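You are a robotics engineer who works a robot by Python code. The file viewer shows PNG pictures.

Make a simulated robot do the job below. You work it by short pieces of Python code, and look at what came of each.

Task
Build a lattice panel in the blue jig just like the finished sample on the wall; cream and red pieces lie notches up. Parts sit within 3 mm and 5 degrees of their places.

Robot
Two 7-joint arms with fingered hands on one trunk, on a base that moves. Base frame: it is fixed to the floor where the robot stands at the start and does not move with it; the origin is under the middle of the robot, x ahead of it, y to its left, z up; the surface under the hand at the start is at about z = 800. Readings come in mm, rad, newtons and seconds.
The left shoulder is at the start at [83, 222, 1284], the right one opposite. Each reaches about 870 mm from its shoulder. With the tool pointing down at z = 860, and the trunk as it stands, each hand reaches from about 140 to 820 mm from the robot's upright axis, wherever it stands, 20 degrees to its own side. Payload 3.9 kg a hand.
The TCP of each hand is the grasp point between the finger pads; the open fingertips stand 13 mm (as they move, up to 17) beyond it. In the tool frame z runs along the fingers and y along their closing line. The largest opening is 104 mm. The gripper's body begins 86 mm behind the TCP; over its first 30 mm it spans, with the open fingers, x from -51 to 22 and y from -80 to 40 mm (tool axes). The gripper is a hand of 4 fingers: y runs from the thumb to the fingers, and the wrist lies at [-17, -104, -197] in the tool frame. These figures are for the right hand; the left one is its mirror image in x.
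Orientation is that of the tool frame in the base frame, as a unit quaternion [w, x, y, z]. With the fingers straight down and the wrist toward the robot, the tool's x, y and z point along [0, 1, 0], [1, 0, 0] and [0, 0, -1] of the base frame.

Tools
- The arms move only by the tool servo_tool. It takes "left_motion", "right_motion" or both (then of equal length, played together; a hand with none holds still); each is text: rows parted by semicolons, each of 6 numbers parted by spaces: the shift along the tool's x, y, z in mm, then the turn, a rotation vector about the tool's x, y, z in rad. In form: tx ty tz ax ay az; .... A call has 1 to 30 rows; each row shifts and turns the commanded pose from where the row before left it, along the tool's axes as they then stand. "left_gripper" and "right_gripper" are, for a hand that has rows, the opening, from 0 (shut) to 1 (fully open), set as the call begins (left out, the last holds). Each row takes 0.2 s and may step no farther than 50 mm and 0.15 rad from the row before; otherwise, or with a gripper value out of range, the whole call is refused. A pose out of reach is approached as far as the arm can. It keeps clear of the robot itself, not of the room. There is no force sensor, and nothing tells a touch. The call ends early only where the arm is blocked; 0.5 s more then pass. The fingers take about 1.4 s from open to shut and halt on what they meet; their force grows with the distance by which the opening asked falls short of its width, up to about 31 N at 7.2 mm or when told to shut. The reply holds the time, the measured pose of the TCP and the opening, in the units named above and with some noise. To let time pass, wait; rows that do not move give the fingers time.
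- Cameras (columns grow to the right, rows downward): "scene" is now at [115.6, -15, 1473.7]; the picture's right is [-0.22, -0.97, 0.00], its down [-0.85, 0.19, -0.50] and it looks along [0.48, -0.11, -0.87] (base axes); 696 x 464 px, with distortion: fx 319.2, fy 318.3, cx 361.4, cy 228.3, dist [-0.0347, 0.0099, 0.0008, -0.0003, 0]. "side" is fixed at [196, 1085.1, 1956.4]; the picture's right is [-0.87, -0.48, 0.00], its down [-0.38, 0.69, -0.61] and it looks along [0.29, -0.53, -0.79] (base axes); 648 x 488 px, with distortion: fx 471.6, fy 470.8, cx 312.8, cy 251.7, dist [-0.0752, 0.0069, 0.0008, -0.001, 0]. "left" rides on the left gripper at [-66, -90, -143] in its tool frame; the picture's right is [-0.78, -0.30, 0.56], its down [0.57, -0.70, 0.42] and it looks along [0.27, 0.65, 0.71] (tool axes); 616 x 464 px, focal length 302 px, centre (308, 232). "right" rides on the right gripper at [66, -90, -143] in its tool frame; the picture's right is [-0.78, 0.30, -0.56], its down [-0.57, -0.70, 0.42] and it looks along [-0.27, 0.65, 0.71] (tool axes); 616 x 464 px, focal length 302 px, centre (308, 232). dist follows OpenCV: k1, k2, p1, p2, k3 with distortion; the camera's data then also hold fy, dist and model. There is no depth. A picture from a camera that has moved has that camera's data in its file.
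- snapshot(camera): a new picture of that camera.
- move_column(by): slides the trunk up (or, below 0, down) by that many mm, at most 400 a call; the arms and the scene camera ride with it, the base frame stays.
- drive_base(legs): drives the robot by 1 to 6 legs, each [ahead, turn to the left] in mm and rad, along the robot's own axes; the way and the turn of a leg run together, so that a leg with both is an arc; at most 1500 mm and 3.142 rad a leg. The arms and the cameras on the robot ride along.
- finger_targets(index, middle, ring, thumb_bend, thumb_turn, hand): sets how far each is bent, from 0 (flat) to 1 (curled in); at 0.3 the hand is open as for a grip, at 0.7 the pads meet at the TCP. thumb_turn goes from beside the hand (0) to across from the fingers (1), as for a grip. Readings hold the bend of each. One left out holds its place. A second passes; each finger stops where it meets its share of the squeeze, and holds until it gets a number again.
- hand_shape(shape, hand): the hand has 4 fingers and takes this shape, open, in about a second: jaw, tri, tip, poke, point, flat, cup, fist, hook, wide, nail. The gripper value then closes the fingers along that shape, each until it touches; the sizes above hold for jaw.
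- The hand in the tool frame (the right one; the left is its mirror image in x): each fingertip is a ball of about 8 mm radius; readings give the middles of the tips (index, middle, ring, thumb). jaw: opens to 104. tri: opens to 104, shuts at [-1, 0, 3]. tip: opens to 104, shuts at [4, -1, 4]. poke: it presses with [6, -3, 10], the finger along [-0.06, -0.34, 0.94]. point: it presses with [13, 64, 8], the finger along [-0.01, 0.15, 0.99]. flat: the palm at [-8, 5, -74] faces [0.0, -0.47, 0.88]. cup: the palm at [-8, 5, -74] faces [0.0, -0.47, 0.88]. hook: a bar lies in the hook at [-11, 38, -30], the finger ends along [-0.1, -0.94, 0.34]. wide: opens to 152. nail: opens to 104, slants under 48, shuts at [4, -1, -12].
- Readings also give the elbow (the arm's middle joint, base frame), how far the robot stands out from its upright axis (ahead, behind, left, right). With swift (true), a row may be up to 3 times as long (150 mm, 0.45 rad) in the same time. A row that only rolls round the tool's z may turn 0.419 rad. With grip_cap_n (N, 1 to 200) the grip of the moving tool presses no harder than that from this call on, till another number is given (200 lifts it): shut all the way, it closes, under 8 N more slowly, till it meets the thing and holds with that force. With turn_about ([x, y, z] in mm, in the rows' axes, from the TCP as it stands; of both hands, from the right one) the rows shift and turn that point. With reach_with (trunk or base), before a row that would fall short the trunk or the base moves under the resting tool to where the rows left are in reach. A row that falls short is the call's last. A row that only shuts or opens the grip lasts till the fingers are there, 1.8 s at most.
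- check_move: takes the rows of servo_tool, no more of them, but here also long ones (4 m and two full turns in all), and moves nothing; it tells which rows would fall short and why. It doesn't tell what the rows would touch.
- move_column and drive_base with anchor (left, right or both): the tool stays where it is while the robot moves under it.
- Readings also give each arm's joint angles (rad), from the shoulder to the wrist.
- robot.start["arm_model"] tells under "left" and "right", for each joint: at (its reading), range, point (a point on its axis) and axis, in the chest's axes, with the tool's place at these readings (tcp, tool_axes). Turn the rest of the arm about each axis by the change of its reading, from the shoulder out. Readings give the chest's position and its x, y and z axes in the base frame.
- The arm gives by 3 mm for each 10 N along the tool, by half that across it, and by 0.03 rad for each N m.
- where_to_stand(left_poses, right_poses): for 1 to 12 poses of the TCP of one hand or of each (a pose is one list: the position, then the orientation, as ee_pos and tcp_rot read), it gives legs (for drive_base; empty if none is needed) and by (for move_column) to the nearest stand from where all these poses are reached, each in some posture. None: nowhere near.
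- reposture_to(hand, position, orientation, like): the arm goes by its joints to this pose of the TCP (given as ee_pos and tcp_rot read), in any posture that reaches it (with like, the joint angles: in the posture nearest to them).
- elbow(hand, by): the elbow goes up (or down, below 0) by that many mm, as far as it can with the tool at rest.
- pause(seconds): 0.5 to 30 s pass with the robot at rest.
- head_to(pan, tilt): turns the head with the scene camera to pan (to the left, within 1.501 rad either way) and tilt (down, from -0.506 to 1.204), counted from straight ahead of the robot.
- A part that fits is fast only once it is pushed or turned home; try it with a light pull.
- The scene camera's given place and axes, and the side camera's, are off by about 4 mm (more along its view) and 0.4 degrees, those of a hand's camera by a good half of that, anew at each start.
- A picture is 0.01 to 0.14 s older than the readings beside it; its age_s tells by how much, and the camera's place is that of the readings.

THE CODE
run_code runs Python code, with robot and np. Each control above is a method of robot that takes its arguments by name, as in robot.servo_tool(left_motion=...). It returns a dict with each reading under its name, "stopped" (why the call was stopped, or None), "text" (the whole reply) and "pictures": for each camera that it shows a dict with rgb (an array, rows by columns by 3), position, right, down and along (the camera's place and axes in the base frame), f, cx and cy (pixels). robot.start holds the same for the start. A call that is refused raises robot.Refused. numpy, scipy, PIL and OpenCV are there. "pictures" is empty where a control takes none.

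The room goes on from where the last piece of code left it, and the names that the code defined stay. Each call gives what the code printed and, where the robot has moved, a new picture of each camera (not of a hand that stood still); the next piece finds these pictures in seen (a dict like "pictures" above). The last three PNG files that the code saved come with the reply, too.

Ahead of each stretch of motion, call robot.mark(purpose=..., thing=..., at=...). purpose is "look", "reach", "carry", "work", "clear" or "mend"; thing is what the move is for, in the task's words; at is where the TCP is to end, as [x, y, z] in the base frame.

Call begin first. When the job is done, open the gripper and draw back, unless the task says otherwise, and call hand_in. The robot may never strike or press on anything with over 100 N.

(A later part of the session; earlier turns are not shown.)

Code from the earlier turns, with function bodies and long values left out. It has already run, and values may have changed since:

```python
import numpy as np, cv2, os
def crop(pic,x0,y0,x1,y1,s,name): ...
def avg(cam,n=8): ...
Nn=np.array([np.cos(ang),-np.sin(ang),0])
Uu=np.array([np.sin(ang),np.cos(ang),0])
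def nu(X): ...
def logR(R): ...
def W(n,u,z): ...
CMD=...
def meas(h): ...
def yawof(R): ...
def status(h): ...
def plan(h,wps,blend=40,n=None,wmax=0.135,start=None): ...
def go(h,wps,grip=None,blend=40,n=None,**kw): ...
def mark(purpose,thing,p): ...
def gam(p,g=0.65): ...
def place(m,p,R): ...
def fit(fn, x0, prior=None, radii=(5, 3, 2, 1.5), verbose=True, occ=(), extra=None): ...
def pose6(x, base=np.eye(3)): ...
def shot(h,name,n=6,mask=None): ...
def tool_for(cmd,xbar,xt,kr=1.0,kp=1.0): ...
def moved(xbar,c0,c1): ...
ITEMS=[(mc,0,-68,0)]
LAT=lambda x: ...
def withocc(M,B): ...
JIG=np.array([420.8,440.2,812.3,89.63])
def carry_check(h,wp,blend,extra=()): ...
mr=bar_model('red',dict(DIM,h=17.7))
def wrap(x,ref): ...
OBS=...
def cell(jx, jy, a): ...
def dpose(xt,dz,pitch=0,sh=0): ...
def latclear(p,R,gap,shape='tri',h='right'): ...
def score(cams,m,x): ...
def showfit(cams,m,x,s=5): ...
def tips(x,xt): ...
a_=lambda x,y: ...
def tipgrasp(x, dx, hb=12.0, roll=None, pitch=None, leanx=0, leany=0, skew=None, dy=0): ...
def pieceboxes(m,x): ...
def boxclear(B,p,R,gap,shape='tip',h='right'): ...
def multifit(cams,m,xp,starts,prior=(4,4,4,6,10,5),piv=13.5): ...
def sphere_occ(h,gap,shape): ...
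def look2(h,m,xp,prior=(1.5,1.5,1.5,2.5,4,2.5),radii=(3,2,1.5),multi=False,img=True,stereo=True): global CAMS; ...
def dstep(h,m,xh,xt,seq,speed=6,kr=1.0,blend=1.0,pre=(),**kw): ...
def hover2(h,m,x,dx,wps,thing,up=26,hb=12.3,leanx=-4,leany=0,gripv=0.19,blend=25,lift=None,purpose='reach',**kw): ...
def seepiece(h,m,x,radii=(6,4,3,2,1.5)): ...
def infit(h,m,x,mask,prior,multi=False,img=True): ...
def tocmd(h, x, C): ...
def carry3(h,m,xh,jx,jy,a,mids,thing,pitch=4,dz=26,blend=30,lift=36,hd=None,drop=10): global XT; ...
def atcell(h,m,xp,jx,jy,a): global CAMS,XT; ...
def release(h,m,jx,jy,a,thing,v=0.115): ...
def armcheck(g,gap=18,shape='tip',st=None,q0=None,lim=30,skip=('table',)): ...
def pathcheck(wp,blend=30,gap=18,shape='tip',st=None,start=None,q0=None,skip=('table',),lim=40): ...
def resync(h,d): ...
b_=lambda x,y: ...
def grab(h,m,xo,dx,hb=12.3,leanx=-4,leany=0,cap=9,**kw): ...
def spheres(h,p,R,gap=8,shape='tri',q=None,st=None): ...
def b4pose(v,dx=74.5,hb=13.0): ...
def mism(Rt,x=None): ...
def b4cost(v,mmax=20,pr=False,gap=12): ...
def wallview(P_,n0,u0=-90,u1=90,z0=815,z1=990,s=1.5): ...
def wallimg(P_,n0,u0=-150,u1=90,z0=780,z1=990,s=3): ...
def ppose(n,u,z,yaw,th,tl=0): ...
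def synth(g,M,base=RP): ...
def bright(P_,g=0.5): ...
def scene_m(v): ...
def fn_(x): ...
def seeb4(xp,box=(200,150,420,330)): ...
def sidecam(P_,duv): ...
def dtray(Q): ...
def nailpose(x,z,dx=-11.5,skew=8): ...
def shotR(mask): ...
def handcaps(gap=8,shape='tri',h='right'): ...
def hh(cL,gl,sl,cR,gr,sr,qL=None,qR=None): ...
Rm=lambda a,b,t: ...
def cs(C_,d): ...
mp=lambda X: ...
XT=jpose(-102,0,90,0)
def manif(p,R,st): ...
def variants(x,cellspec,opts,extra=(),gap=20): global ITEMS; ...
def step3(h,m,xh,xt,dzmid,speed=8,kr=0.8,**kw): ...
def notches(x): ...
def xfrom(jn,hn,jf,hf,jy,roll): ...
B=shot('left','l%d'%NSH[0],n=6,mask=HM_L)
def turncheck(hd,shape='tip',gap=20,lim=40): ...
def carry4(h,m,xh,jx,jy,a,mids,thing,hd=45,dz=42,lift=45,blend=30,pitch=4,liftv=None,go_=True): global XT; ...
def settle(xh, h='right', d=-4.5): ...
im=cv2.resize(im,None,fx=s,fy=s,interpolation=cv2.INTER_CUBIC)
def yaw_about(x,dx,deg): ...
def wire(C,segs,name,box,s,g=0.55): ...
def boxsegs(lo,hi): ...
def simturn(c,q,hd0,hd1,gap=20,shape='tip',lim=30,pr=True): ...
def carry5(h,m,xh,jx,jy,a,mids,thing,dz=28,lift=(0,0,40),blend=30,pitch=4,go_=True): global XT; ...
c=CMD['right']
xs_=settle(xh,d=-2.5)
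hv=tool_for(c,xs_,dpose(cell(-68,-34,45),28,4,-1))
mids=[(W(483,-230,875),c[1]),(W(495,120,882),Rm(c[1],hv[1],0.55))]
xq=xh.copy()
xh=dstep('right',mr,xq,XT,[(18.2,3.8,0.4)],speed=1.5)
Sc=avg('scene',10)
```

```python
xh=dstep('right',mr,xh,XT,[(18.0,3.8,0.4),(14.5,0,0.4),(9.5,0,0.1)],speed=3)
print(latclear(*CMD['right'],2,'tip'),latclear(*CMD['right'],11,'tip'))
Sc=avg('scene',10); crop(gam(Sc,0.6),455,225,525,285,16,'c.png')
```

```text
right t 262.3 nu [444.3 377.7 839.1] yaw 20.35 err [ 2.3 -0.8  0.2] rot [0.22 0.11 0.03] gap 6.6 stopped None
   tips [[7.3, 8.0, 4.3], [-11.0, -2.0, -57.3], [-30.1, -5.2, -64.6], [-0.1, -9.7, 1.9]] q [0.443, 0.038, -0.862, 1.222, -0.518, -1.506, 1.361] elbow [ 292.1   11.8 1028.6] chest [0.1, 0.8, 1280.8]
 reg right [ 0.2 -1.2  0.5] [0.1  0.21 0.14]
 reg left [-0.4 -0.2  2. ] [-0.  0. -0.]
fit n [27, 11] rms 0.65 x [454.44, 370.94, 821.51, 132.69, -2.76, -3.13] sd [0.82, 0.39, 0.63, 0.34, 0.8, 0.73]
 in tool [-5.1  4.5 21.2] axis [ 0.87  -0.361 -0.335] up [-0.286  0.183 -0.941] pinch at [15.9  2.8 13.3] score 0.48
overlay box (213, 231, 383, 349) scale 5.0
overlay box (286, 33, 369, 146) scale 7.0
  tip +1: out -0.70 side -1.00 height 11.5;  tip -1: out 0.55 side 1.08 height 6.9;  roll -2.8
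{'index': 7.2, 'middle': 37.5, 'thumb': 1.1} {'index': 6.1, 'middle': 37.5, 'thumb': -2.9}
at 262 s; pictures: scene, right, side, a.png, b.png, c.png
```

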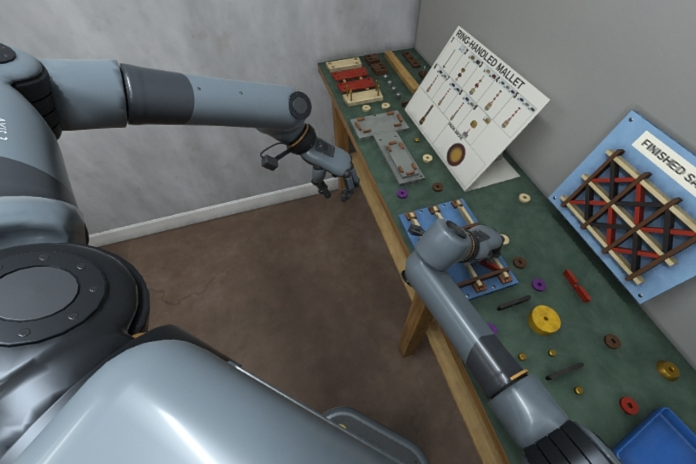

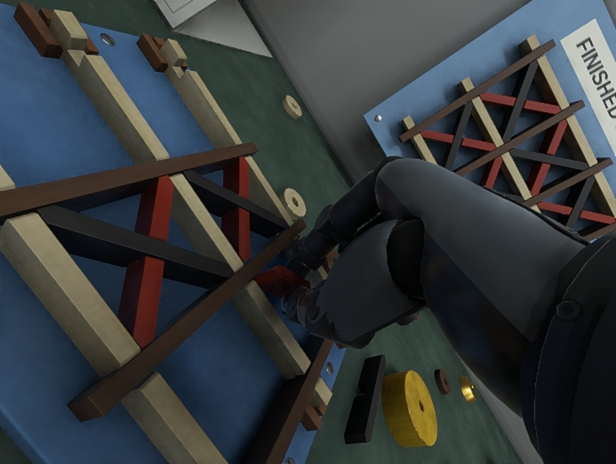

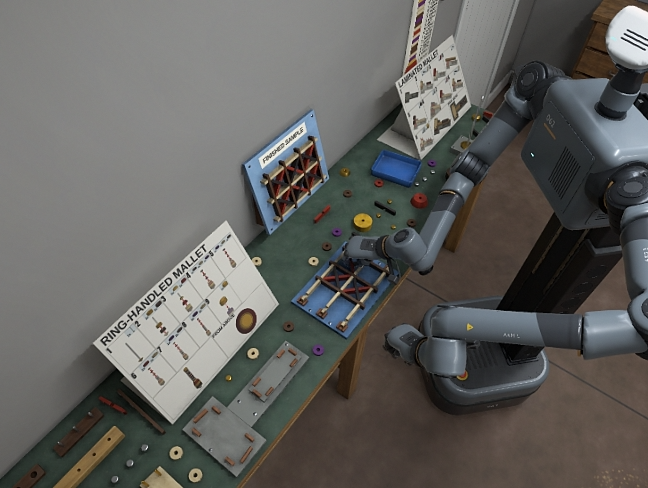

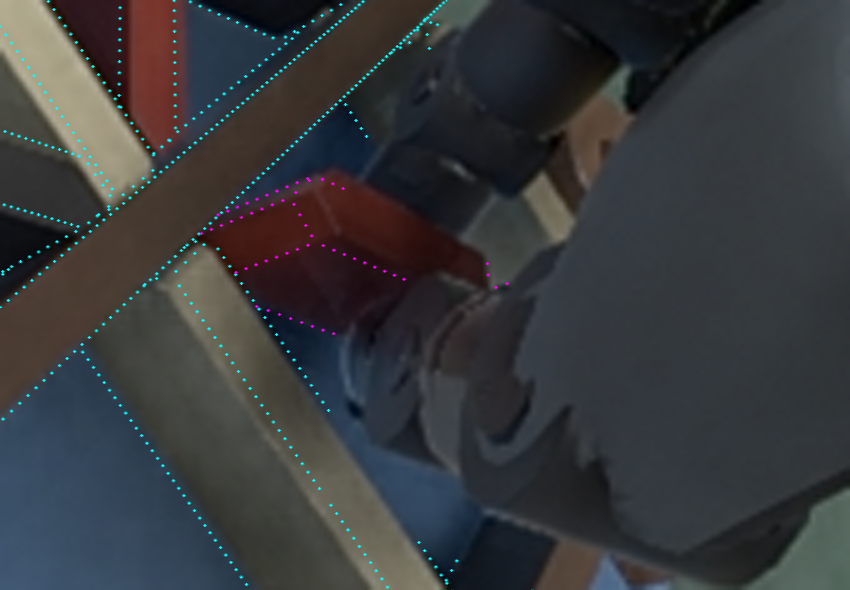

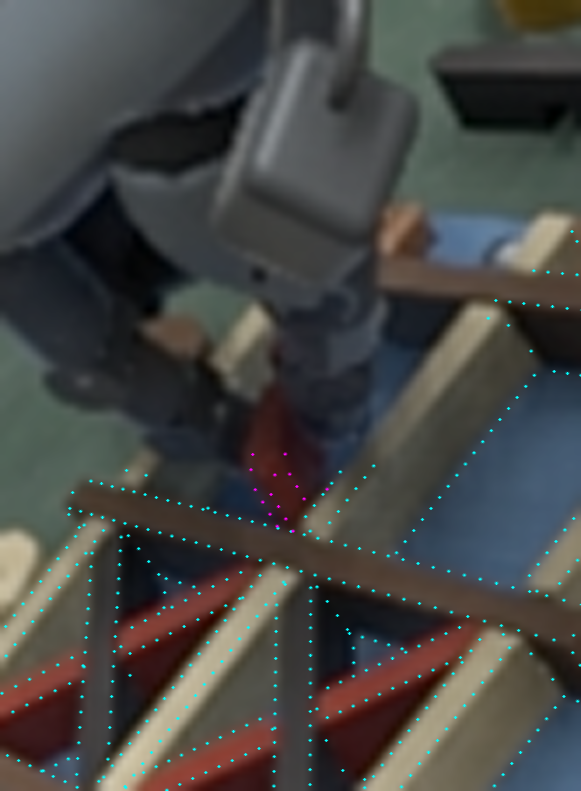

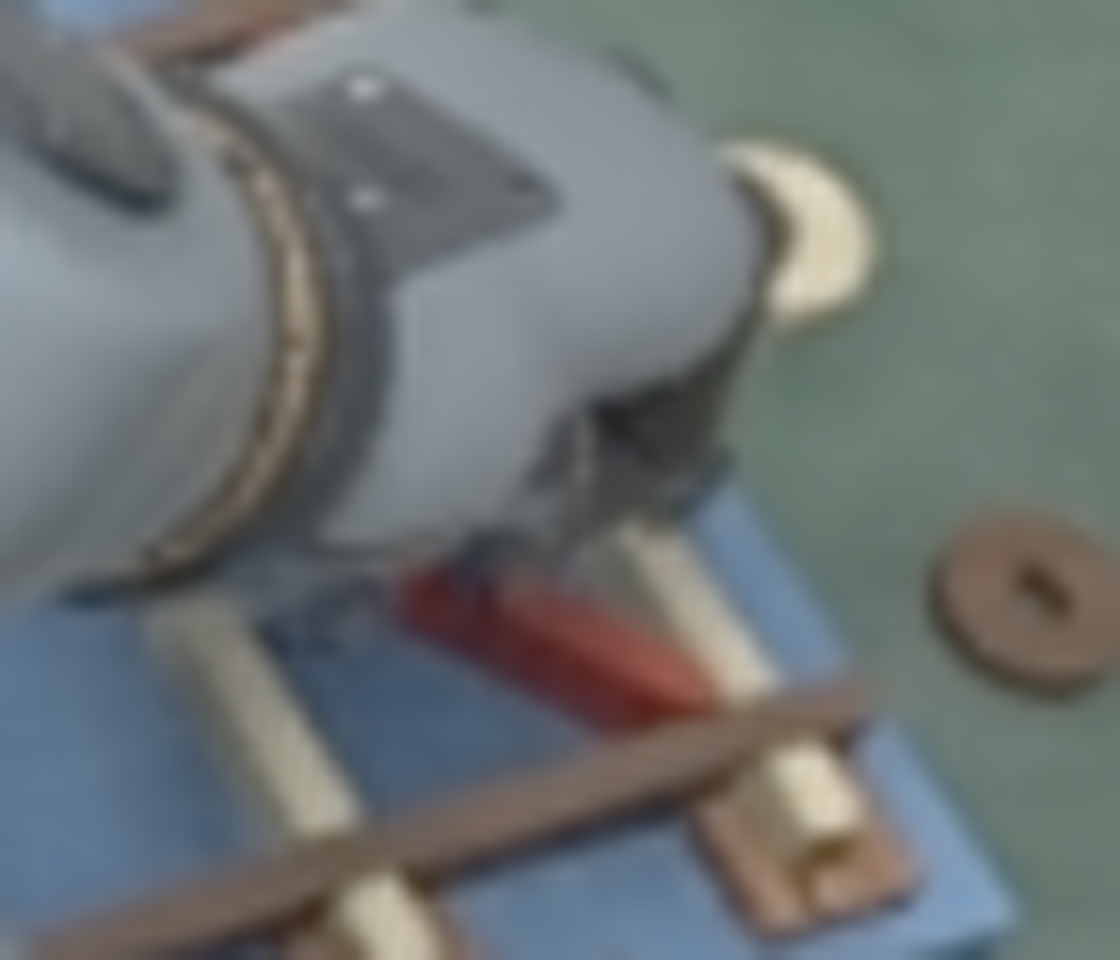

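```python
import inspect
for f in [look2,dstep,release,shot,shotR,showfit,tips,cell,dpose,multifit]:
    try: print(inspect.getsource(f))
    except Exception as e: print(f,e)
status()
print(xh, XT)
```

```text
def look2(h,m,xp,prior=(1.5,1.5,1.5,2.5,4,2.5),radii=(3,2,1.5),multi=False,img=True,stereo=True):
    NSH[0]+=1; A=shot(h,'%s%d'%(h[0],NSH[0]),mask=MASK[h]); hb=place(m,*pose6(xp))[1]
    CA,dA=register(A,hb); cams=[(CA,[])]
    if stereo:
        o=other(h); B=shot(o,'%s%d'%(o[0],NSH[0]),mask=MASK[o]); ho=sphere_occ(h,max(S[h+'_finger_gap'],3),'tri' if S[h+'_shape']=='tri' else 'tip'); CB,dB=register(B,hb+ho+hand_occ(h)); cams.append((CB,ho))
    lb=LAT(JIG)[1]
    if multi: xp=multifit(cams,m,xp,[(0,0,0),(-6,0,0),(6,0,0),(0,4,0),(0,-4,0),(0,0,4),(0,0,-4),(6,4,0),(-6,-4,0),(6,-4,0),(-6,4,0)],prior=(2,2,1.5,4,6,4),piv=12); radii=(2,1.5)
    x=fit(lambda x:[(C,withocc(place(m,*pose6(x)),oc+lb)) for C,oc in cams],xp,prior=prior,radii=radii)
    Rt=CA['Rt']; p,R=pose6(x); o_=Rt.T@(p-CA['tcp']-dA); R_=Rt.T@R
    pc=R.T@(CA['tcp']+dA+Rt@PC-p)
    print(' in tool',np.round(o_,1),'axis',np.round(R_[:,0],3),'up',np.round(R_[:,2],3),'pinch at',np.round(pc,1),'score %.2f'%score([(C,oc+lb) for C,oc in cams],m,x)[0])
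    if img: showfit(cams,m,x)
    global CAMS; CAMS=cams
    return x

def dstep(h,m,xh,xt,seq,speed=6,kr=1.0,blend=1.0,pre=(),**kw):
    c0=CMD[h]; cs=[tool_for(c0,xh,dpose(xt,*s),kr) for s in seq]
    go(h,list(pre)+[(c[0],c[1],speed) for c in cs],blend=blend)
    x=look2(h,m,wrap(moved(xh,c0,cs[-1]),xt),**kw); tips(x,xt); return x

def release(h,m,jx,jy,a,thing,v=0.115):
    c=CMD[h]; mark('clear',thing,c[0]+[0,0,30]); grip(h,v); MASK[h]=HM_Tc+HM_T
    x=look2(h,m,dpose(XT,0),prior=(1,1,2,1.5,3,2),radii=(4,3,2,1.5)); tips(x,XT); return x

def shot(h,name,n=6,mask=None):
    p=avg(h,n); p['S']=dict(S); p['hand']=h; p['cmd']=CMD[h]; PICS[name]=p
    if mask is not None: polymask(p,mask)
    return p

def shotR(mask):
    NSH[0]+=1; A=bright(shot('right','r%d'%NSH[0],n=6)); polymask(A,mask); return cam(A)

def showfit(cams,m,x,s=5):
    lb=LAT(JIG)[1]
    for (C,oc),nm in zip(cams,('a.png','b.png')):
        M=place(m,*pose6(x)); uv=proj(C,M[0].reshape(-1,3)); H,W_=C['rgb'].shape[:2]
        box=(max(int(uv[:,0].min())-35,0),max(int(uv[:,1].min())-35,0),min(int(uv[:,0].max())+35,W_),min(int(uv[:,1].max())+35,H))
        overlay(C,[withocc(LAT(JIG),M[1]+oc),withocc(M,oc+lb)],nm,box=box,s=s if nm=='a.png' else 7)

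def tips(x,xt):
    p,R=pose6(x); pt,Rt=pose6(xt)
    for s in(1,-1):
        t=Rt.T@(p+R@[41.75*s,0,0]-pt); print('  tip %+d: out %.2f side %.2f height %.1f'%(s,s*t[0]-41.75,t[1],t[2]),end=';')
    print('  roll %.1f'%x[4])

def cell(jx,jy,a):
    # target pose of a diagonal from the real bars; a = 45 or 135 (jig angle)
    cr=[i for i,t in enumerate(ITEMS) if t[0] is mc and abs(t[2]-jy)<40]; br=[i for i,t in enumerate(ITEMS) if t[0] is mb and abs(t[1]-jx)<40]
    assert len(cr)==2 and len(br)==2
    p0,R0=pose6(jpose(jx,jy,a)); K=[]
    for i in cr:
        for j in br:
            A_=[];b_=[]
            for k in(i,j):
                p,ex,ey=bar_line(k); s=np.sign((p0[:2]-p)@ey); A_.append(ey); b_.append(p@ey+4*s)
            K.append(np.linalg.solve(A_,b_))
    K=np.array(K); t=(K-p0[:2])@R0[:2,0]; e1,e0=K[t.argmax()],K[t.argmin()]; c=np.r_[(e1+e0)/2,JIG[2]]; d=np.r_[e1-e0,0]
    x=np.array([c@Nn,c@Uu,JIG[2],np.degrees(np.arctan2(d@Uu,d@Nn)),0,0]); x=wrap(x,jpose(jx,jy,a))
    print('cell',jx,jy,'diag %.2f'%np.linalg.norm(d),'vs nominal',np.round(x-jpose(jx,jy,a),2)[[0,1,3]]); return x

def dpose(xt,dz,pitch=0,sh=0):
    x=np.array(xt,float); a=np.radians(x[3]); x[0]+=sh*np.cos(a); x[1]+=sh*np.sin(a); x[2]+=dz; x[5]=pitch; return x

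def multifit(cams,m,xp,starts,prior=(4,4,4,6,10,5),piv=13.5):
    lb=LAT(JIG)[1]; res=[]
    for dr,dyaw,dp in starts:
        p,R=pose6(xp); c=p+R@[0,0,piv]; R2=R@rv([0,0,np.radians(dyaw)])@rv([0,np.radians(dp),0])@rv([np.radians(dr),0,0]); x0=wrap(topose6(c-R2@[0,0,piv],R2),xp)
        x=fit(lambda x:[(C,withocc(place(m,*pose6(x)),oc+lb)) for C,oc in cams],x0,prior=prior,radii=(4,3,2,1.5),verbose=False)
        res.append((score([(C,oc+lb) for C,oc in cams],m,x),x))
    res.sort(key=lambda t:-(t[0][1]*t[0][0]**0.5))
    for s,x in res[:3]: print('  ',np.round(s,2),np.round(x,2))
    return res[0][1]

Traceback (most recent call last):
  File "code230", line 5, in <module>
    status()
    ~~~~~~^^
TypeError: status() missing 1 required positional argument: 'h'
at 262 s; pictures: none, as the robot has not moved
```

```python
status('right')
print(xh, XT)
xa=look2('right',mr,dpose(XT,6,-9,0),prior=(1.5,1.5,3,2,4,5),radii=(4,3,2,1.5),img=False); tips(xa,XT); print(xa)
res=[]
lb=LAT(JIG)[1]
for dz in (2,5,8,11):
  for pt in (-14,-9,-4):
    x=fit(lambda x:[(C,withocc(place(mr,*pose6(x)),oc+lb)) for C,oc in CAMS],dpose(XT,dz,pt,0),prior=(1.5,1.5,3,2,4,5),radii=(3,2,1.5),verbose=False)
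    res.append((score([(C,oc+lb) for C,oc in CAMS],mr,x),x))
res.sort(key=lambda t:-(t[0][1]*t[0][0]**0.5))
for s,x in res[:6]: print(np.round(s,2),np.round(x,2))
showfit(CAMS,mr,res[0][1]); tips(res[0][1],XT)
```

```text
right t 262.3 nu [444.3 377.7 839.1] yaw 20.35 err [ 2.3 -0.8  0.2] rot [0.22 0.11 0.03] gap 6.6 stopped None
   tips [[7.3, 8.0, 4.3], [-11.0, -2.0, -57.3], [-30.1, -5.2, -64.6], [-0.1, -9.7, 1.9]] q [0.443, 0.038, -0.862, 1.222, -0.518, -1.506, 1.361] elbow [ 292.1   11.8 1028.6] chest [0.1, 0.8, 1280.8]
[454.43903523 370.94360942 821.51478047 132.68948101  -2.75885955
  -3.12870474] [454.02996229 371.42281171 812.3        134.11513527   0.
   0.        ]
 reg right [ 0.2 -1.2  0.5] [0.1  0.21 0.14]
 reg left [-0.4 -0.2  2. ] [-0.  0. -0.]
fit n [43, 10] rms 0.61 x [453.64, 371.18, 820.65, 132.82, 0.25, -7.77] sd [0.81, 0.32, 0.62, 0.27, 0.49, 0.38]
 in tool [-4.5  3.6 21.8] axis [ 0.845 -0.343 -0.41 ] up [-0.334  0.259 -0.906] pinch at [16.3  3.  12.7] score 0.69
  tip +1: out -0.30 side -0.48 height 14.0;  tip -1: out -0.49 side 1.39 height 2.7;  roll 0.3
[453.63572025 371.17635499 820.64573602 132.81747798   0.25066831
  -7.77368453]
[ 0.7  44.78] [453.6  371.17 820.69 132.81   0.26  -7.76]
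[ 0.7  44.51] [453.34 371.34 821.04 133.02   0.22  -7.67]
[ 0.69 44.62] [453.76 371.15 820.62 132.81   0.12  -7.72]
[ 0.67 44.64] [454.31 371.08 819.99 132.67  -0.12  -8.61]
[ 0.67 44.56] [453.7  371.28 820.26 132.76   0.16  -8.95]
[ 0.67 44.31] [453.17 371.36 820.7  132.8    0.38  -8.89]
overlay box (215, 229, 379, 351) scale 5.0
overlay box (285, 35, 371, 145) scale 7.0
  tip +1: out -0.28 side -0.46 height 14.0;  tip -1: out -0.51 side 1.42 height 2.8;  roll 0.3
at 262 s; pictures: a.png, b.png
```

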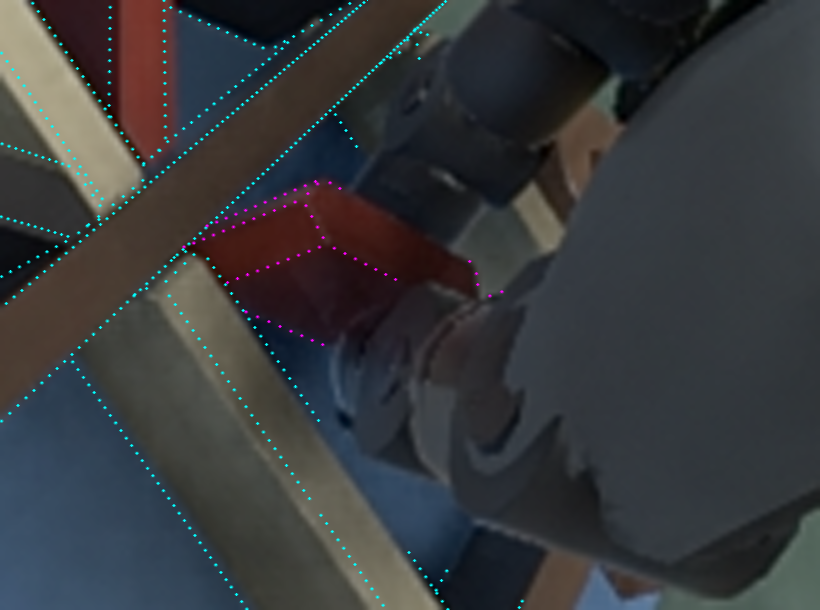

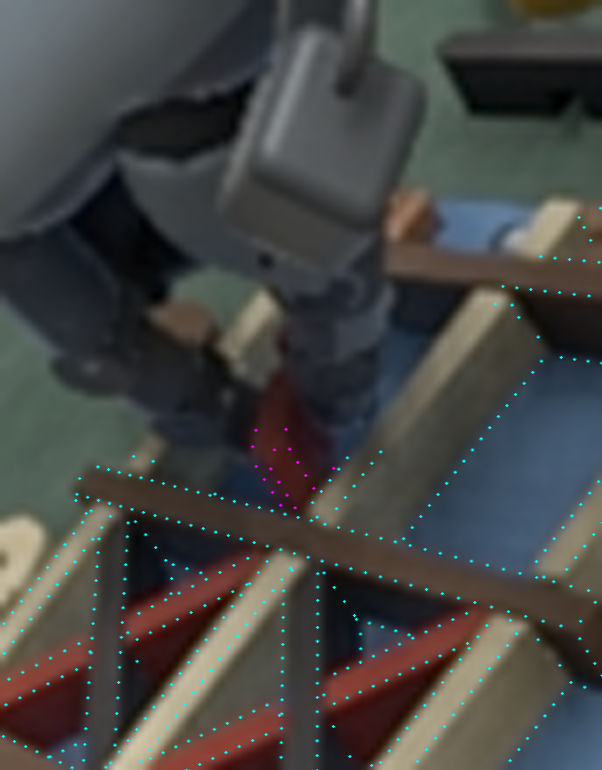

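```python
xh=res[0][1]
print(CMD['right'][0], meas('right')[0])
```

```text
[488.17368984 316.70341488 838.94674477] [490.3 315.6 839.1]
at 262 s; pictures: none, as the robot has not moved
```

```python
c0=CMD['right']; mm=meas('right')
cm=(c0[0]+0.8*(mm[0]-c0[0]),c0[1])
print('now',latclear(mm[0],mm[1],7,'tip'),latclear(mm[0],mm[1],10,'tip'))
for dz,pt,kp in [(8.5,-2.5,1),(9,-3,1),(9.5,-1,1),(8,-4,1),(7,-4,1)]:
    c=tool_for(cm,xh,dpose(XT,dz,pt,0))
    print(dz,pt,np.round(nu(c[0]-c0[0]),1),np.round(np.degrees(logR(c[1]@c0[1].T)),1),latclear(c[0],c[1],7,'tip'),latclear(c[0],c[1],10,'tip'))
A=CAMS[0][0]
import PIL.Image as I
im=gam(A['rgb'],0.6) if 'gam' in globals() else A['rgb']
I.fromarray(np.asarray(im).astype(np.uint8)).resize((1232,928),I.LANCZOS).save('a.png')
B=CAMS[1][0]
I.fromarray(np.asarray(gam(B['rgb'],0.6)).astype(np.uint8)[0:230,200:480]).resize((1120,920),I.LANCZOS).save('b.png')
```

```text
now {'index': 7.4, 'middle': 38.2, 'thumb': 0.9} {'index': 7.0, 'middle': 38.2, 'thumb': -0.4}
8.5 -2.5 [ 0.9  0.5 -0.9] [-4.1 -3.3  1.3] {'index': 5.8, 'middle': 36.0, 'thumb': -1.2} {'index': 5.4, 'middle': 36.0, 'thumb': -1.9}
9 -3 [ 1.   0.4 -0.3] [-3.7 -3.   1.3] {'index': 6.1, 'middle': 36.7, 'thumb': -0.5} {'index': 5.7, 'middle': 36.7, 'thumb': -1.5}
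9.5 -1 [ 0.6  0.8 -0.3] [-5.3 -4.2  1.3] {'index': 5.8, 'middle': 36.3, 'thumb': -0.9} {'index': 5.4, 'middle': 36.3, 'thumb': -1.8}
8 -4 [ 1.2  0.2 -1.1] [-2.9 -2.4  1.3] {'index': 6.0, 'middle': 36.1, 'thumb': -1.1} {'index': 5.6, 'middle': 36.1, 'thumb': -1.8}
7 -4 [ 1.2  0.2 -2.1] [-2.9 -2.4  1.3] {'index': 5.8, 'middle': 35.2, 'thumb': -2.0} {'index': 5.3, 'middle': 35.2, 'thumb': -2.7}
Traceback (most recent call last):
  File "code233", line 9, in <module>
    im=gam(A['rgb'],0.6) if 'gam' in globals() else A['rgb']
       ~~~^^^^^^^^^^^^^^
  File "code9", line 3, in gam
    def gam(p,g=0.65): return np.clip((p['f32']/255)**g*255*1.05,0,255).astype(np.uint8)
                                       ~^^^^^^^
IndexError: only integers, slices (`:`), ellipsis (`...`), numpy.newaxis (`None`) and integer or boolean arrays are valid indices
at 262 s; pictures: none, as the robot has not moved
```

```python
c=tool_for(cm,xh,dpose(XT,10.3,-2.5,-0.1))
print(np.round(nu(c[0]-c0[0]),1),latclear(c[0],c[1],7,'tip'),latclear(c[0],c[1],10,'tip'))
mark('carry','red piece',c[0])
go('right',[(c[0],c[1],3)],blend=1,n=2)
xh=look2('right',mr,dpose(XT,10,-4,0),prior=(1.5,1.5,3,2,4,5),radii=(4,3,2,1.5)); tips(xh,XT)
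```

```text
[1.  0.4 0.9] {'index': 6.5, 'middle': 37.8, 'thumb': 0.3} {'index': 6.2, 'middle': 37.8, 'thumb': -1.0}
right t 263.1 nu [443.5 379.4 838.6] yaw 22.89 err [ 0.6  0.5 -1.2] rot [-0.07  0.22  0.14] gap 6.6 stopped None
   tips [[7.3, 8.0, 4.3], [-11.0, -2.0, -57.3], [-30.1, -5.2, -64.6], [-0.1, -9.7, 1.9]] q [0.471, 0.024, -0.899, 1.166, -0.548, -1.529, 1.342] elbow [ 290.9   20.1 1028.6] chest [-1.2, 1.0, 1279.7]
 reg right [-0.3 -0.6  0.3] [0.08 0.14 0.09]
 reg left [-0.2  0.4  1.5] [-0.02  0.02  0.04]
fit n [32, 6] rms 0.65 x [454.77, 371.4, 823.0, 133.58, -1.13, 2.74] sd [0.87, 0.44, 0.56, 0.37, 0.65, 0.48]
 in tool [-5.3  3.9 20.8] axis [ 0.879 -0.352 -0.321] up [-0.261  0.206 -0.943] pinch at [15.5  2.7 13.1] score 0.61
overlay box (212, 230, 384, 350) scale 5.0
overlay box (287, 31, 367, 147) scale 7.0
  tip +1: out -0.58 side -0.90 height 8.7;  tip -1: out 0.48 side -0.13 height 12.7;  roll -1.1
at 263 s; pictures: scene, right, side, a.png, b.png
```

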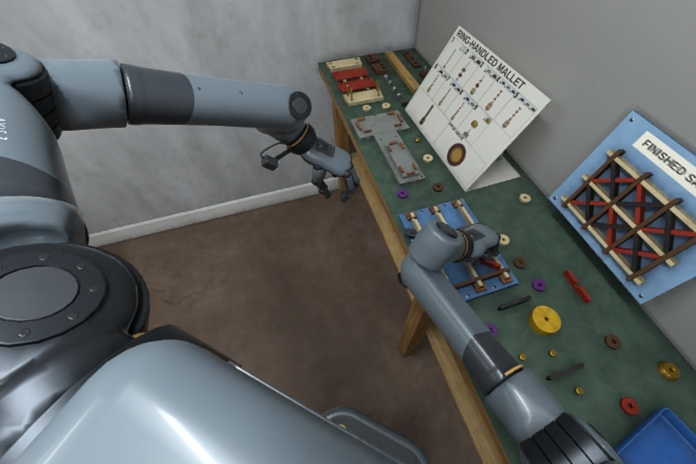

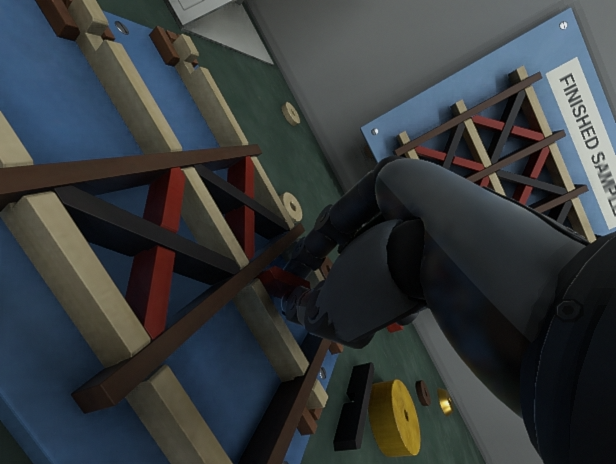

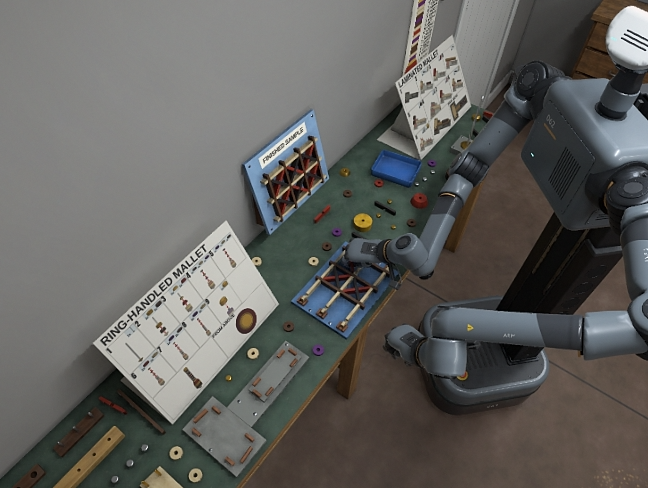

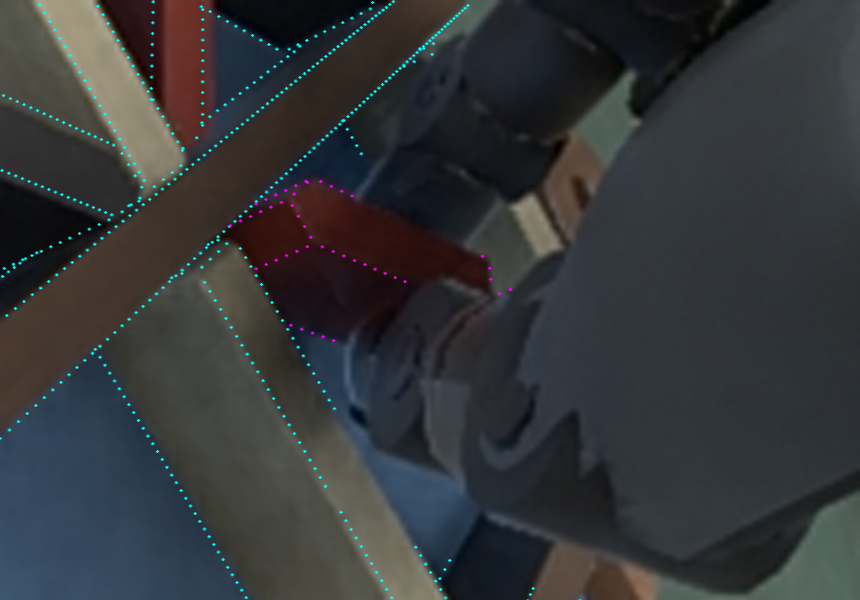

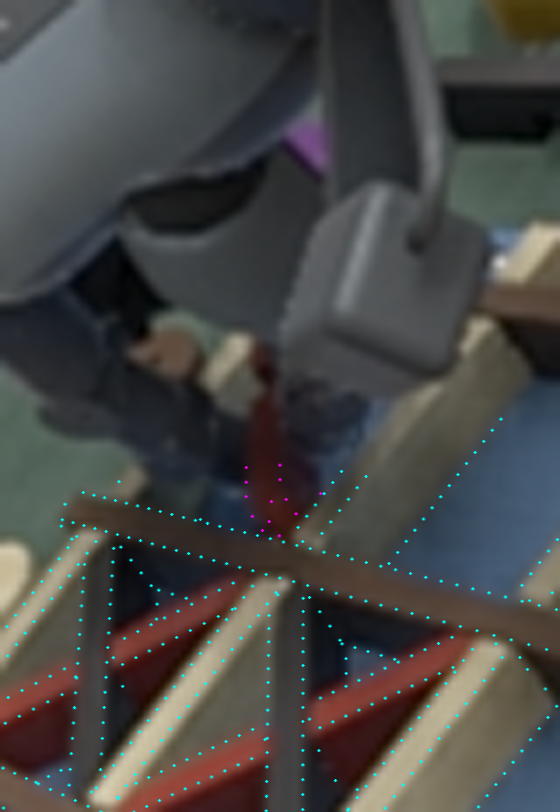

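```python
x=release('right',mr,-68,-34,45,'red piece',v=0.10)
```

```text
right t 263.7 nu [443.6 378.9 838.6] yaw 22.87 err [ 0.6 -0.  -1.2] rot [0.09 0.24 0.16] gap 8.5 stopped None
   tips [[8.8, 9.6, 3.1], [-11.0, -2.0, -57.3], [-30.1, -5.2, -64.6], [-0.4, -12.1, 1.4]] q [0.469, 0.024, -0.899, 1.168, -0.548, -1.529, 1.342] elbow [ 290.9   20.1 1028.6] chest [-1.2, 0.7, 1279.8]
 reg right [-0.5 -1.1  0.7] [0.09 0.14 0.13]
 reg left [-0.   0.2  1.6] [-0.03  0.01  0.03]
fit n [14, 2] rms 0.50 x [453.74, 371.29, 812.08, 134.46, -0.42, -0.61] sd [0.92, 0.7, 0.93, 0.9, 2.14, 1.02]
 in tool [-1.2  0.6 30.9] axis [ 0.857 -0.354 -0.376] up [-0.306  0.237 -0.922] pinch at [15.4  2.3 23.5] score 0.40
overlay box (199, 237, 368, 354) scale 5.0
overlay box (290, 38, 371, 151) scale 7.0
  tip +1: out 0.10 side 0.55 height 0.2;  tip -1: out -0.10 side 0.05 height -0.7;  roll -0.4
at 264 s; pictures: scene, side, a.png, b.png
```

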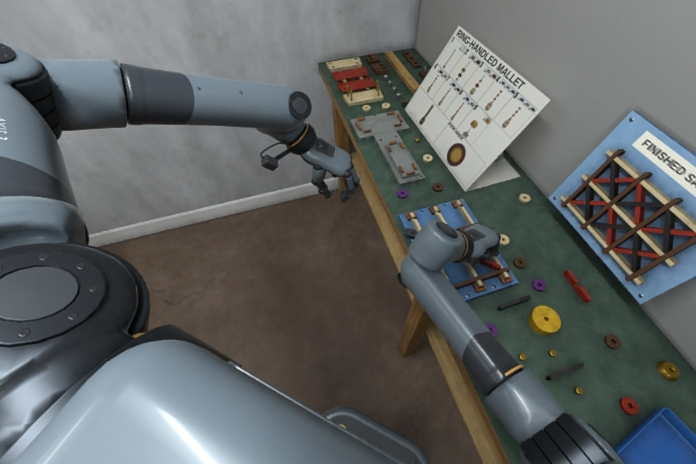

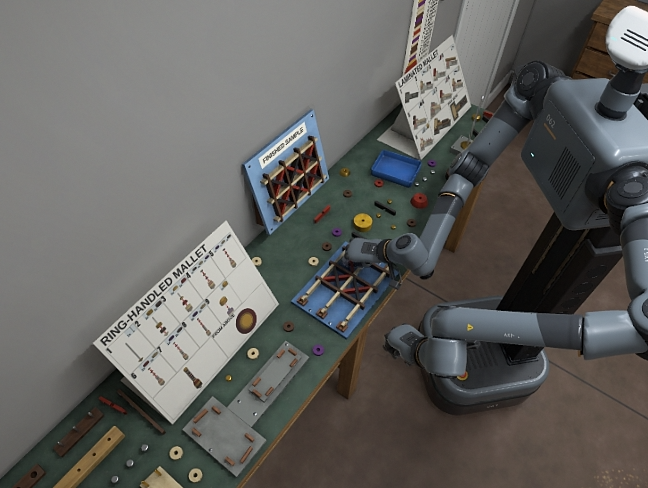

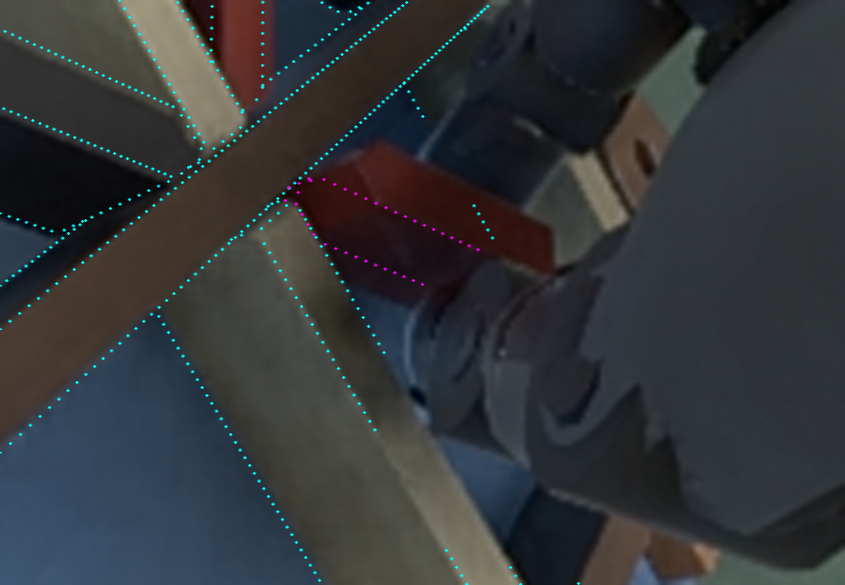

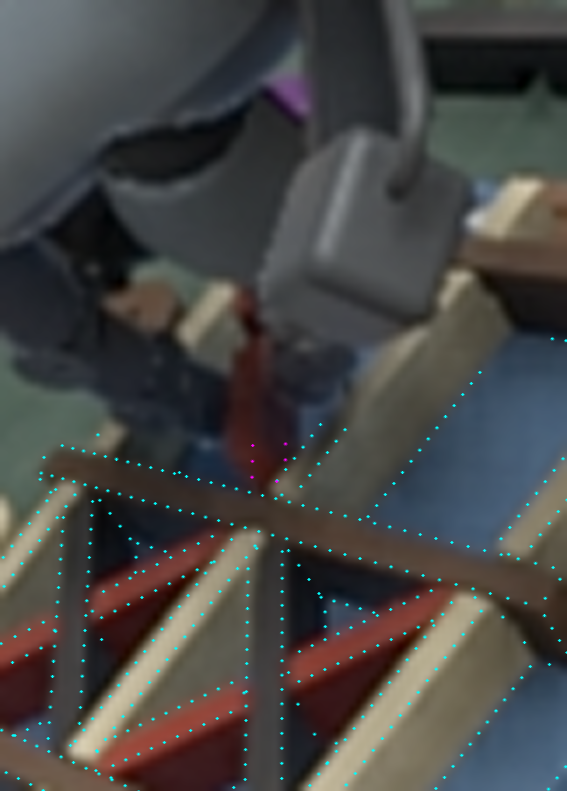

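```python
x=release('right',mr,-68,-34,45,'red piece',v=0.132)
```

```text
right t 264.8 nu [442.6 378.3 840.5] yaw 22.76 err [-0.4 -0.7  0.7] rot [0.18 0.32 0.07] gap 13.6 stopped None
   tips [[8.0, 13.0, 4.0], [-11.0, -3.6, -50.4], [-29.8, -7.1, -56.8], [-0.6, -13.8, 2.8]] q [0.471, 0.026, -0.897, 1.168, -0.55, -1.529, 1.342] elbow [ 292.    16.4 1029.4] chest [-1.2, 0.8, 1279.8]
 reg right [-0.  -0.4  0.7] [0.12 0.13 0.14]
 reg left [0.1 0.2 1.6] [-0.03  0.01  0.03]
fit n [29, 5] rms 0.67 x [454.32, 371.26, 812.76, 134.18, 1.58, 0.33] sd [0.89, 0.65, 0.87, 0.8, 1.21, 1.05]
 in tool [-1.3  0.9 30.6] axis [ 0.863 -0.354 -0.361] up [-0.278  0.263 -0.924] pinch at [15.1  3.4 23.2] score 0.74
overlay box (199, 235, 369, 354) scale 5.0
overlay box (290, 37, 371, 152) scale 7.0
  tip +1: out -0.32 side -0.05 height 0.2;  tip -1: out 0.32 side -0.14 height 0.7;  roll 1.6
at 265 s; pictures: scene, right, side, a.png, b.png
```

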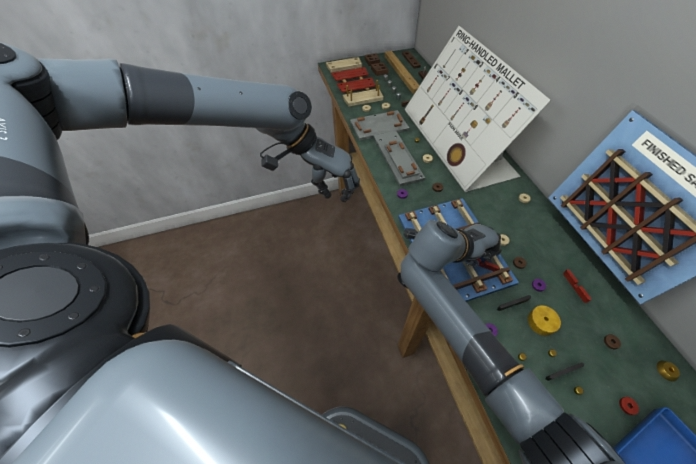

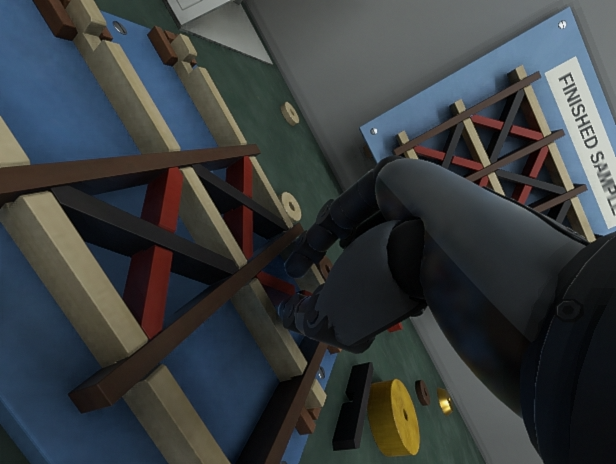

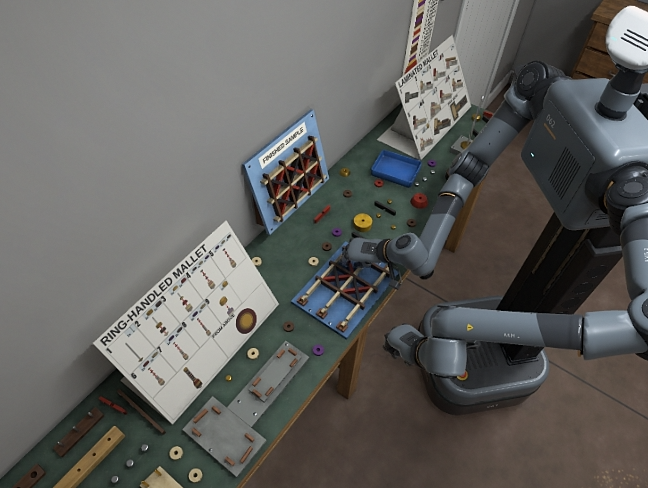

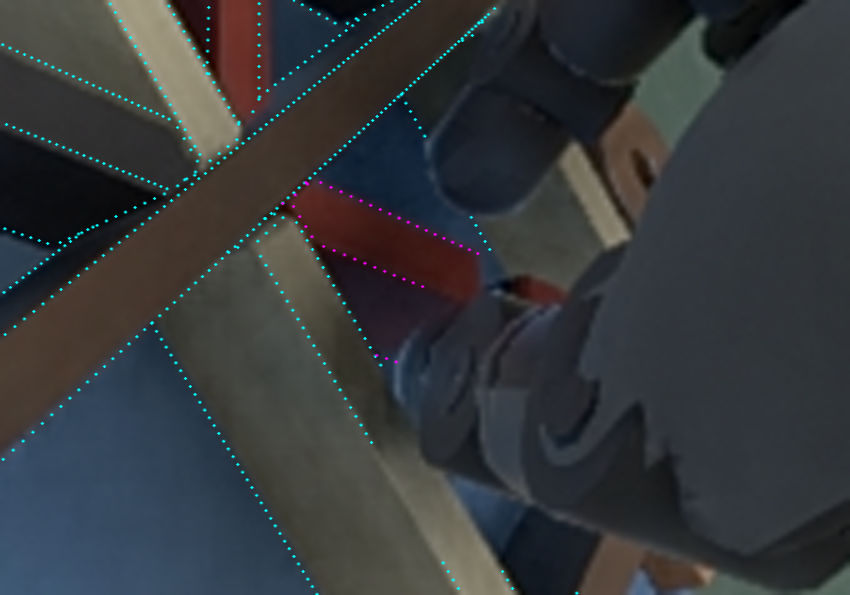

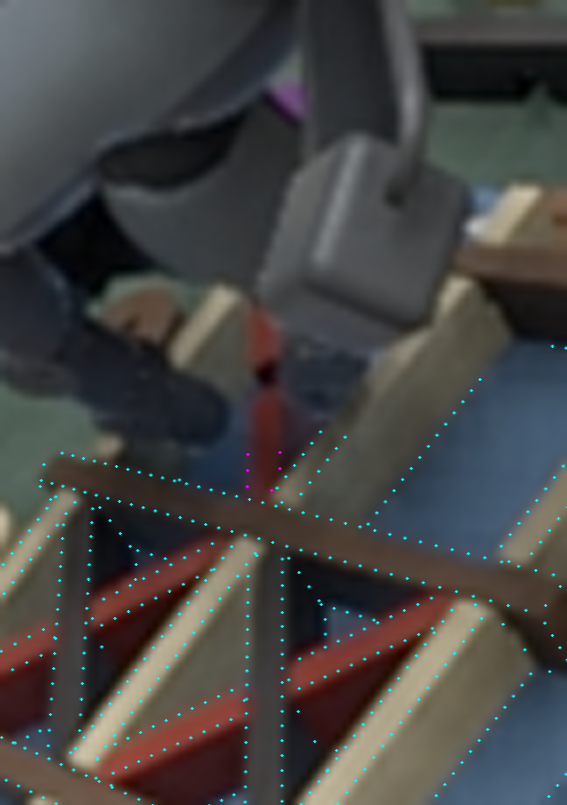

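```python
ITEMS.append((mr,-68,-34,45))
import linecache
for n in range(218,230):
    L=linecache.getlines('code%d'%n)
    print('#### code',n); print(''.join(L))
```

```text
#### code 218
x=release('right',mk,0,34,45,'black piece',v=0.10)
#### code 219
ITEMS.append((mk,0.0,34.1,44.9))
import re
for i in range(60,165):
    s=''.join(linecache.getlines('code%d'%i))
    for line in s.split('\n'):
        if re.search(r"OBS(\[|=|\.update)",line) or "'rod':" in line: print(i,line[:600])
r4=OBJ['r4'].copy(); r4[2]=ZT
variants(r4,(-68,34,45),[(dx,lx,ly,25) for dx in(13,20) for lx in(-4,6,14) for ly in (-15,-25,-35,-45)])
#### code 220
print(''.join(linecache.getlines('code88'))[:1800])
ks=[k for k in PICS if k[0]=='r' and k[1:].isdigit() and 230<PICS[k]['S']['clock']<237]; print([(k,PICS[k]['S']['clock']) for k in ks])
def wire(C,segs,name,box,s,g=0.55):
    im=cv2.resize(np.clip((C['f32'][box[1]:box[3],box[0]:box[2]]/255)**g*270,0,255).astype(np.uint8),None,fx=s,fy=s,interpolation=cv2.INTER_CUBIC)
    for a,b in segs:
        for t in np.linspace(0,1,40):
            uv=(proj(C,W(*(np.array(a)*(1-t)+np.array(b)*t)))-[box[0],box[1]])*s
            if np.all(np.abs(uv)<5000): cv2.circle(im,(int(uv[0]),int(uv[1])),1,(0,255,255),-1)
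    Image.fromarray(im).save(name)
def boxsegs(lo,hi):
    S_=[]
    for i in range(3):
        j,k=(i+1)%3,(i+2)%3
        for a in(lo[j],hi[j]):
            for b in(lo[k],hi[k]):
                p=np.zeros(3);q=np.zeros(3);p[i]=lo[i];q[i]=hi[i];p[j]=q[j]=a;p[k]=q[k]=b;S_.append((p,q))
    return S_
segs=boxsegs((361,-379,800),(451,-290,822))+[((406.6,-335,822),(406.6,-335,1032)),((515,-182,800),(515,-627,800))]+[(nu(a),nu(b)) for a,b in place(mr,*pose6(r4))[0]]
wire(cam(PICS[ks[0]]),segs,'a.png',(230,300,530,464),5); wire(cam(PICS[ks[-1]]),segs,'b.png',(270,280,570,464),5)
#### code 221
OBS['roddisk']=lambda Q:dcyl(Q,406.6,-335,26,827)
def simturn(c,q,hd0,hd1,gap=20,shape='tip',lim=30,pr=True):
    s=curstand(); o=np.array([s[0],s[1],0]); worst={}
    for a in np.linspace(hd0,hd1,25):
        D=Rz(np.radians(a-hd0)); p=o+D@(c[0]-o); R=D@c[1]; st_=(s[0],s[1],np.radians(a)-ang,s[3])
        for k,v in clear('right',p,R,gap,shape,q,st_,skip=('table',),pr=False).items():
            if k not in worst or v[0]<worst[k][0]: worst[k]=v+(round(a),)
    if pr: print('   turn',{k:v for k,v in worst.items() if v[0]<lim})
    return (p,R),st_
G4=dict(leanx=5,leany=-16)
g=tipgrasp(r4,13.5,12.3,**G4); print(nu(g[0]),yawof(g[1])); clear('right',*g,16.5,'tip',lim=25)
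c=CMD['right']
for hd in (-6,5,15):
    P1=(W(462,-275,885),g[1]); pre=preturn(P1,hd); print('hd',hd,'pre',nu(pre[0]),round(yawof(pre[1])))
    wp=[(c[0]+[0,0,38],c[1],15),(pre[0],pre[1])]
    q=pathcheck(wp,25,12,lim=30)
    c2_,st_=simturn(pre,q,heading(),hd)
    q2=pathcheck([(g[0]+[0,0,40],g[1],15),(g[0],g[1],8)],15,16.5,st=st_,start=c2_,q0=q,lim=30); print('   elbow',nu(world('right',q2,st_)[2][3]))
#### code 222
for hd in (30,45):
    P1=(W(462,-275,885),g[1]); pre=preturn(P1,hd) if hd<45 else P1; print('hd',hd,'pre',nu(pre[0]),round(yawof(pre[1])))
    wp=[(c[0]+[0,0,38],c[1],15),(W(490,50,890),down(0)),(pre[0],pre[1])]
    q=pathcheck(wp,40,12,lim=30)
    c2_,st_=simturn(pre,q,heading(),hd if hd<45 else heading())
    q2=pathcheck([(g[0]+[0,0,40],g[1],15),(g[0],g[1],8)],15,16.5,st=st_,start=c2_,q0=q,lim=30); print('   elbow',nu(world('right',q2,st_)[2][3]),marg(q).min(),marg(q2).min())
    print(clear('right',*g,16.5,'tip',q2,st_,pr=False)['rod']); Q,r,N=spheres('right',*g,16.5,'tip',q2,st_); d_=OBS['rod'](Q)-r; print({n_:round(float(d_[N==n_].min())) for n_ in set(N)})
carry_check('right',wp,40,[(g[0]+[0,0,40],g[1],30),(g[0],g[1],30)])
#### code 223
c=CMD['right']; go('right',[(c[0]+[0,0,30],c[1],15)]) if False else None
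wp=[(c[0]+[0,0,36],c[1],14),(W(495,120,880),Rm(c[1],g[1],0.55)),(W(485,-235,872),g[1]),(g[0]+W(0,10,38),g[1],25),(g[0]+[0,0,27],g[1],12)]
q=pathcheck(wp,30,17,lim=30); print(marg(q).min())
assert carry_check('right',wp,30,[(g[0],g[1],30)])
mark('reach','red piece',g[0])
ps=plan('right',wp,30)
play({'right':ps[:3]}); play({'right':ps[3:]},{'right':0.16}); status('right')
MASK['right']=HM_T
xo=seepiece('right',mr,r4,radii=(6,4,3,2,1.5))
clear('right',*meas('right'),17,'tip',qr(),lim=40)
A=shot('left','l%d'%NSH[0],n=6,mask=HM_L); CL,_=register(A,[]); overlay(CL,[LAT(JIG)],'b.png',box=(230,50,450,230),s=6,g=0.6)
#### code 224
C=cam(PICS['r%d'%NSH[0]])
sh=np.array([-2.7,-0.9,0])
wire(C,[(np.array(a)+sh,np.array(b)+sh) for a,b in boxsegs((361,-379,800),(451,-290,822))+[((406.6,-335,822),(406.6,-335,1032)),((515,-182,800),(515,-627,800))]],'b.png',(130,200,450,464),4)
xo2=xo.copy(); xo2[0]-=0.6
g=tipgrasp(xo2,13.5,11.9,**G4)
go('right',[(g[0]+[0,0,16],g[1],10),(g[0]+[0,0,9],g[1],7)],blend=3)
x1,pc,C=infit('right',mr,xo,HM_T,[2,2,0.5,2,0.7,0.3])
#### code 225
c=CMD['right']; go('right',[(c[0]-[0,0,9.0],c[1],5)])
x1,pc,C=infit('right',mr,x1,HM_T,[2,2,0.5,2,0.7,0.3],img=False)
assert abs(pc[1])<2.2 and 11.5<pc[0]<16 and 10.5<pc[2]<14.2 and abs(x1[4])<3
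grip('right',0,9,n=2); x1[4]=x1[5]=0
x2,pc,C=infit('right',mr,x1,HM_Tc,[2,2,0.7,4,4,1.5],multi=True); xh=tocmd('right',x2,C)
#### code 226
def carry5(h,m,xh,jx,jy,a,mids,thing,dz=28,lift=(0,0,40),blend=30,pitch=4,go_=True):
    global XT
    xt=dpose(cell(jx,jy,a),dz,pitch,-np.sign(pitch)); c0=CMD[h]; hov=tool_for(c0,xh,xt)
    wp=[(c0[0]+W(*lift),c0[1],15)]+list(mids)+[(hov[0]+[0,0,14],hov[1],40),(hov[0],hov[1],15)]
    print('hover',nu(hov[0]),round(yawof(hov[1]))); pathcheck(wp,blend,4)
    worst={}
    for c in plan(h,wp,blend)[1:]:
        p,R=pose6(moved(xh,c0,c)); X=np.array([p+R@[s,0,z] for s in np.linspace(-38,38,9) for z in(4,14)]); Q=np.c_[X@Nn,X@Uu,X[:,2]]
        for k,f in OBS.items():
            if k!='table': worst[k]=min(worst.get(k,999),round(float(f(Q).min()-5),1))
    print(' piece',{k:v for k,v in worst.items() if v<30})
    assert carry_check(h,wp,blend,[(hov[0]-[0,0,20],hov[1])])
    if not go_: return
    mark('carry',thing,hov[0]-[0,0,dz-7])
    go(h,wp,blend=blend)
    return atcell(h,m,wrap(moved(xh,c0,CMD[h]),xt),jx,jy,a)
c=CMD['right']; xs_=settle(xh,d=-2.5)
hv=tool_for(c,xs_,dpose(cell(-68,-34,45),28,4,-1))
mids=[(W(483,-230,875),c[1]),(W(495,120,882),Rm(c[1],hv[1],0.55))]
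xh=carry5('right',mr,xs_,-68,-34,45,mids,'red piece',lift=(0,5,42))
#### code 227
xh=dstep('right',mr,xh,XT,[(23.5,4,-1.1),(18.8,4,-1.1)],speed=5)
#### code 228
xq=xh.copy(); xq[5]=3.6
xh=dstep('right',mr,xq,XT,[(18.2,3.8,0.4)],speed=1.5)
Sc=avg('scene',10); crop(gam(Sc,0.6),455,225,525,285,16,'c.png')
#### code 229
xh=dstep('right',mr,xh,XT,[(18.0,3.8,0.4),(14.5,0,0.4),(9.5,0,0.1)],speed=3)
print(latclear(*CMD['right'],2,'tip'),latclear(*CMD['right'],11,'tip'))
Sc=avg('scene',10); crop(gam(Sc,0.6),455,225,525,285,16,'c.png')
at 265 s; pictures: none, as the robot has not moved
```

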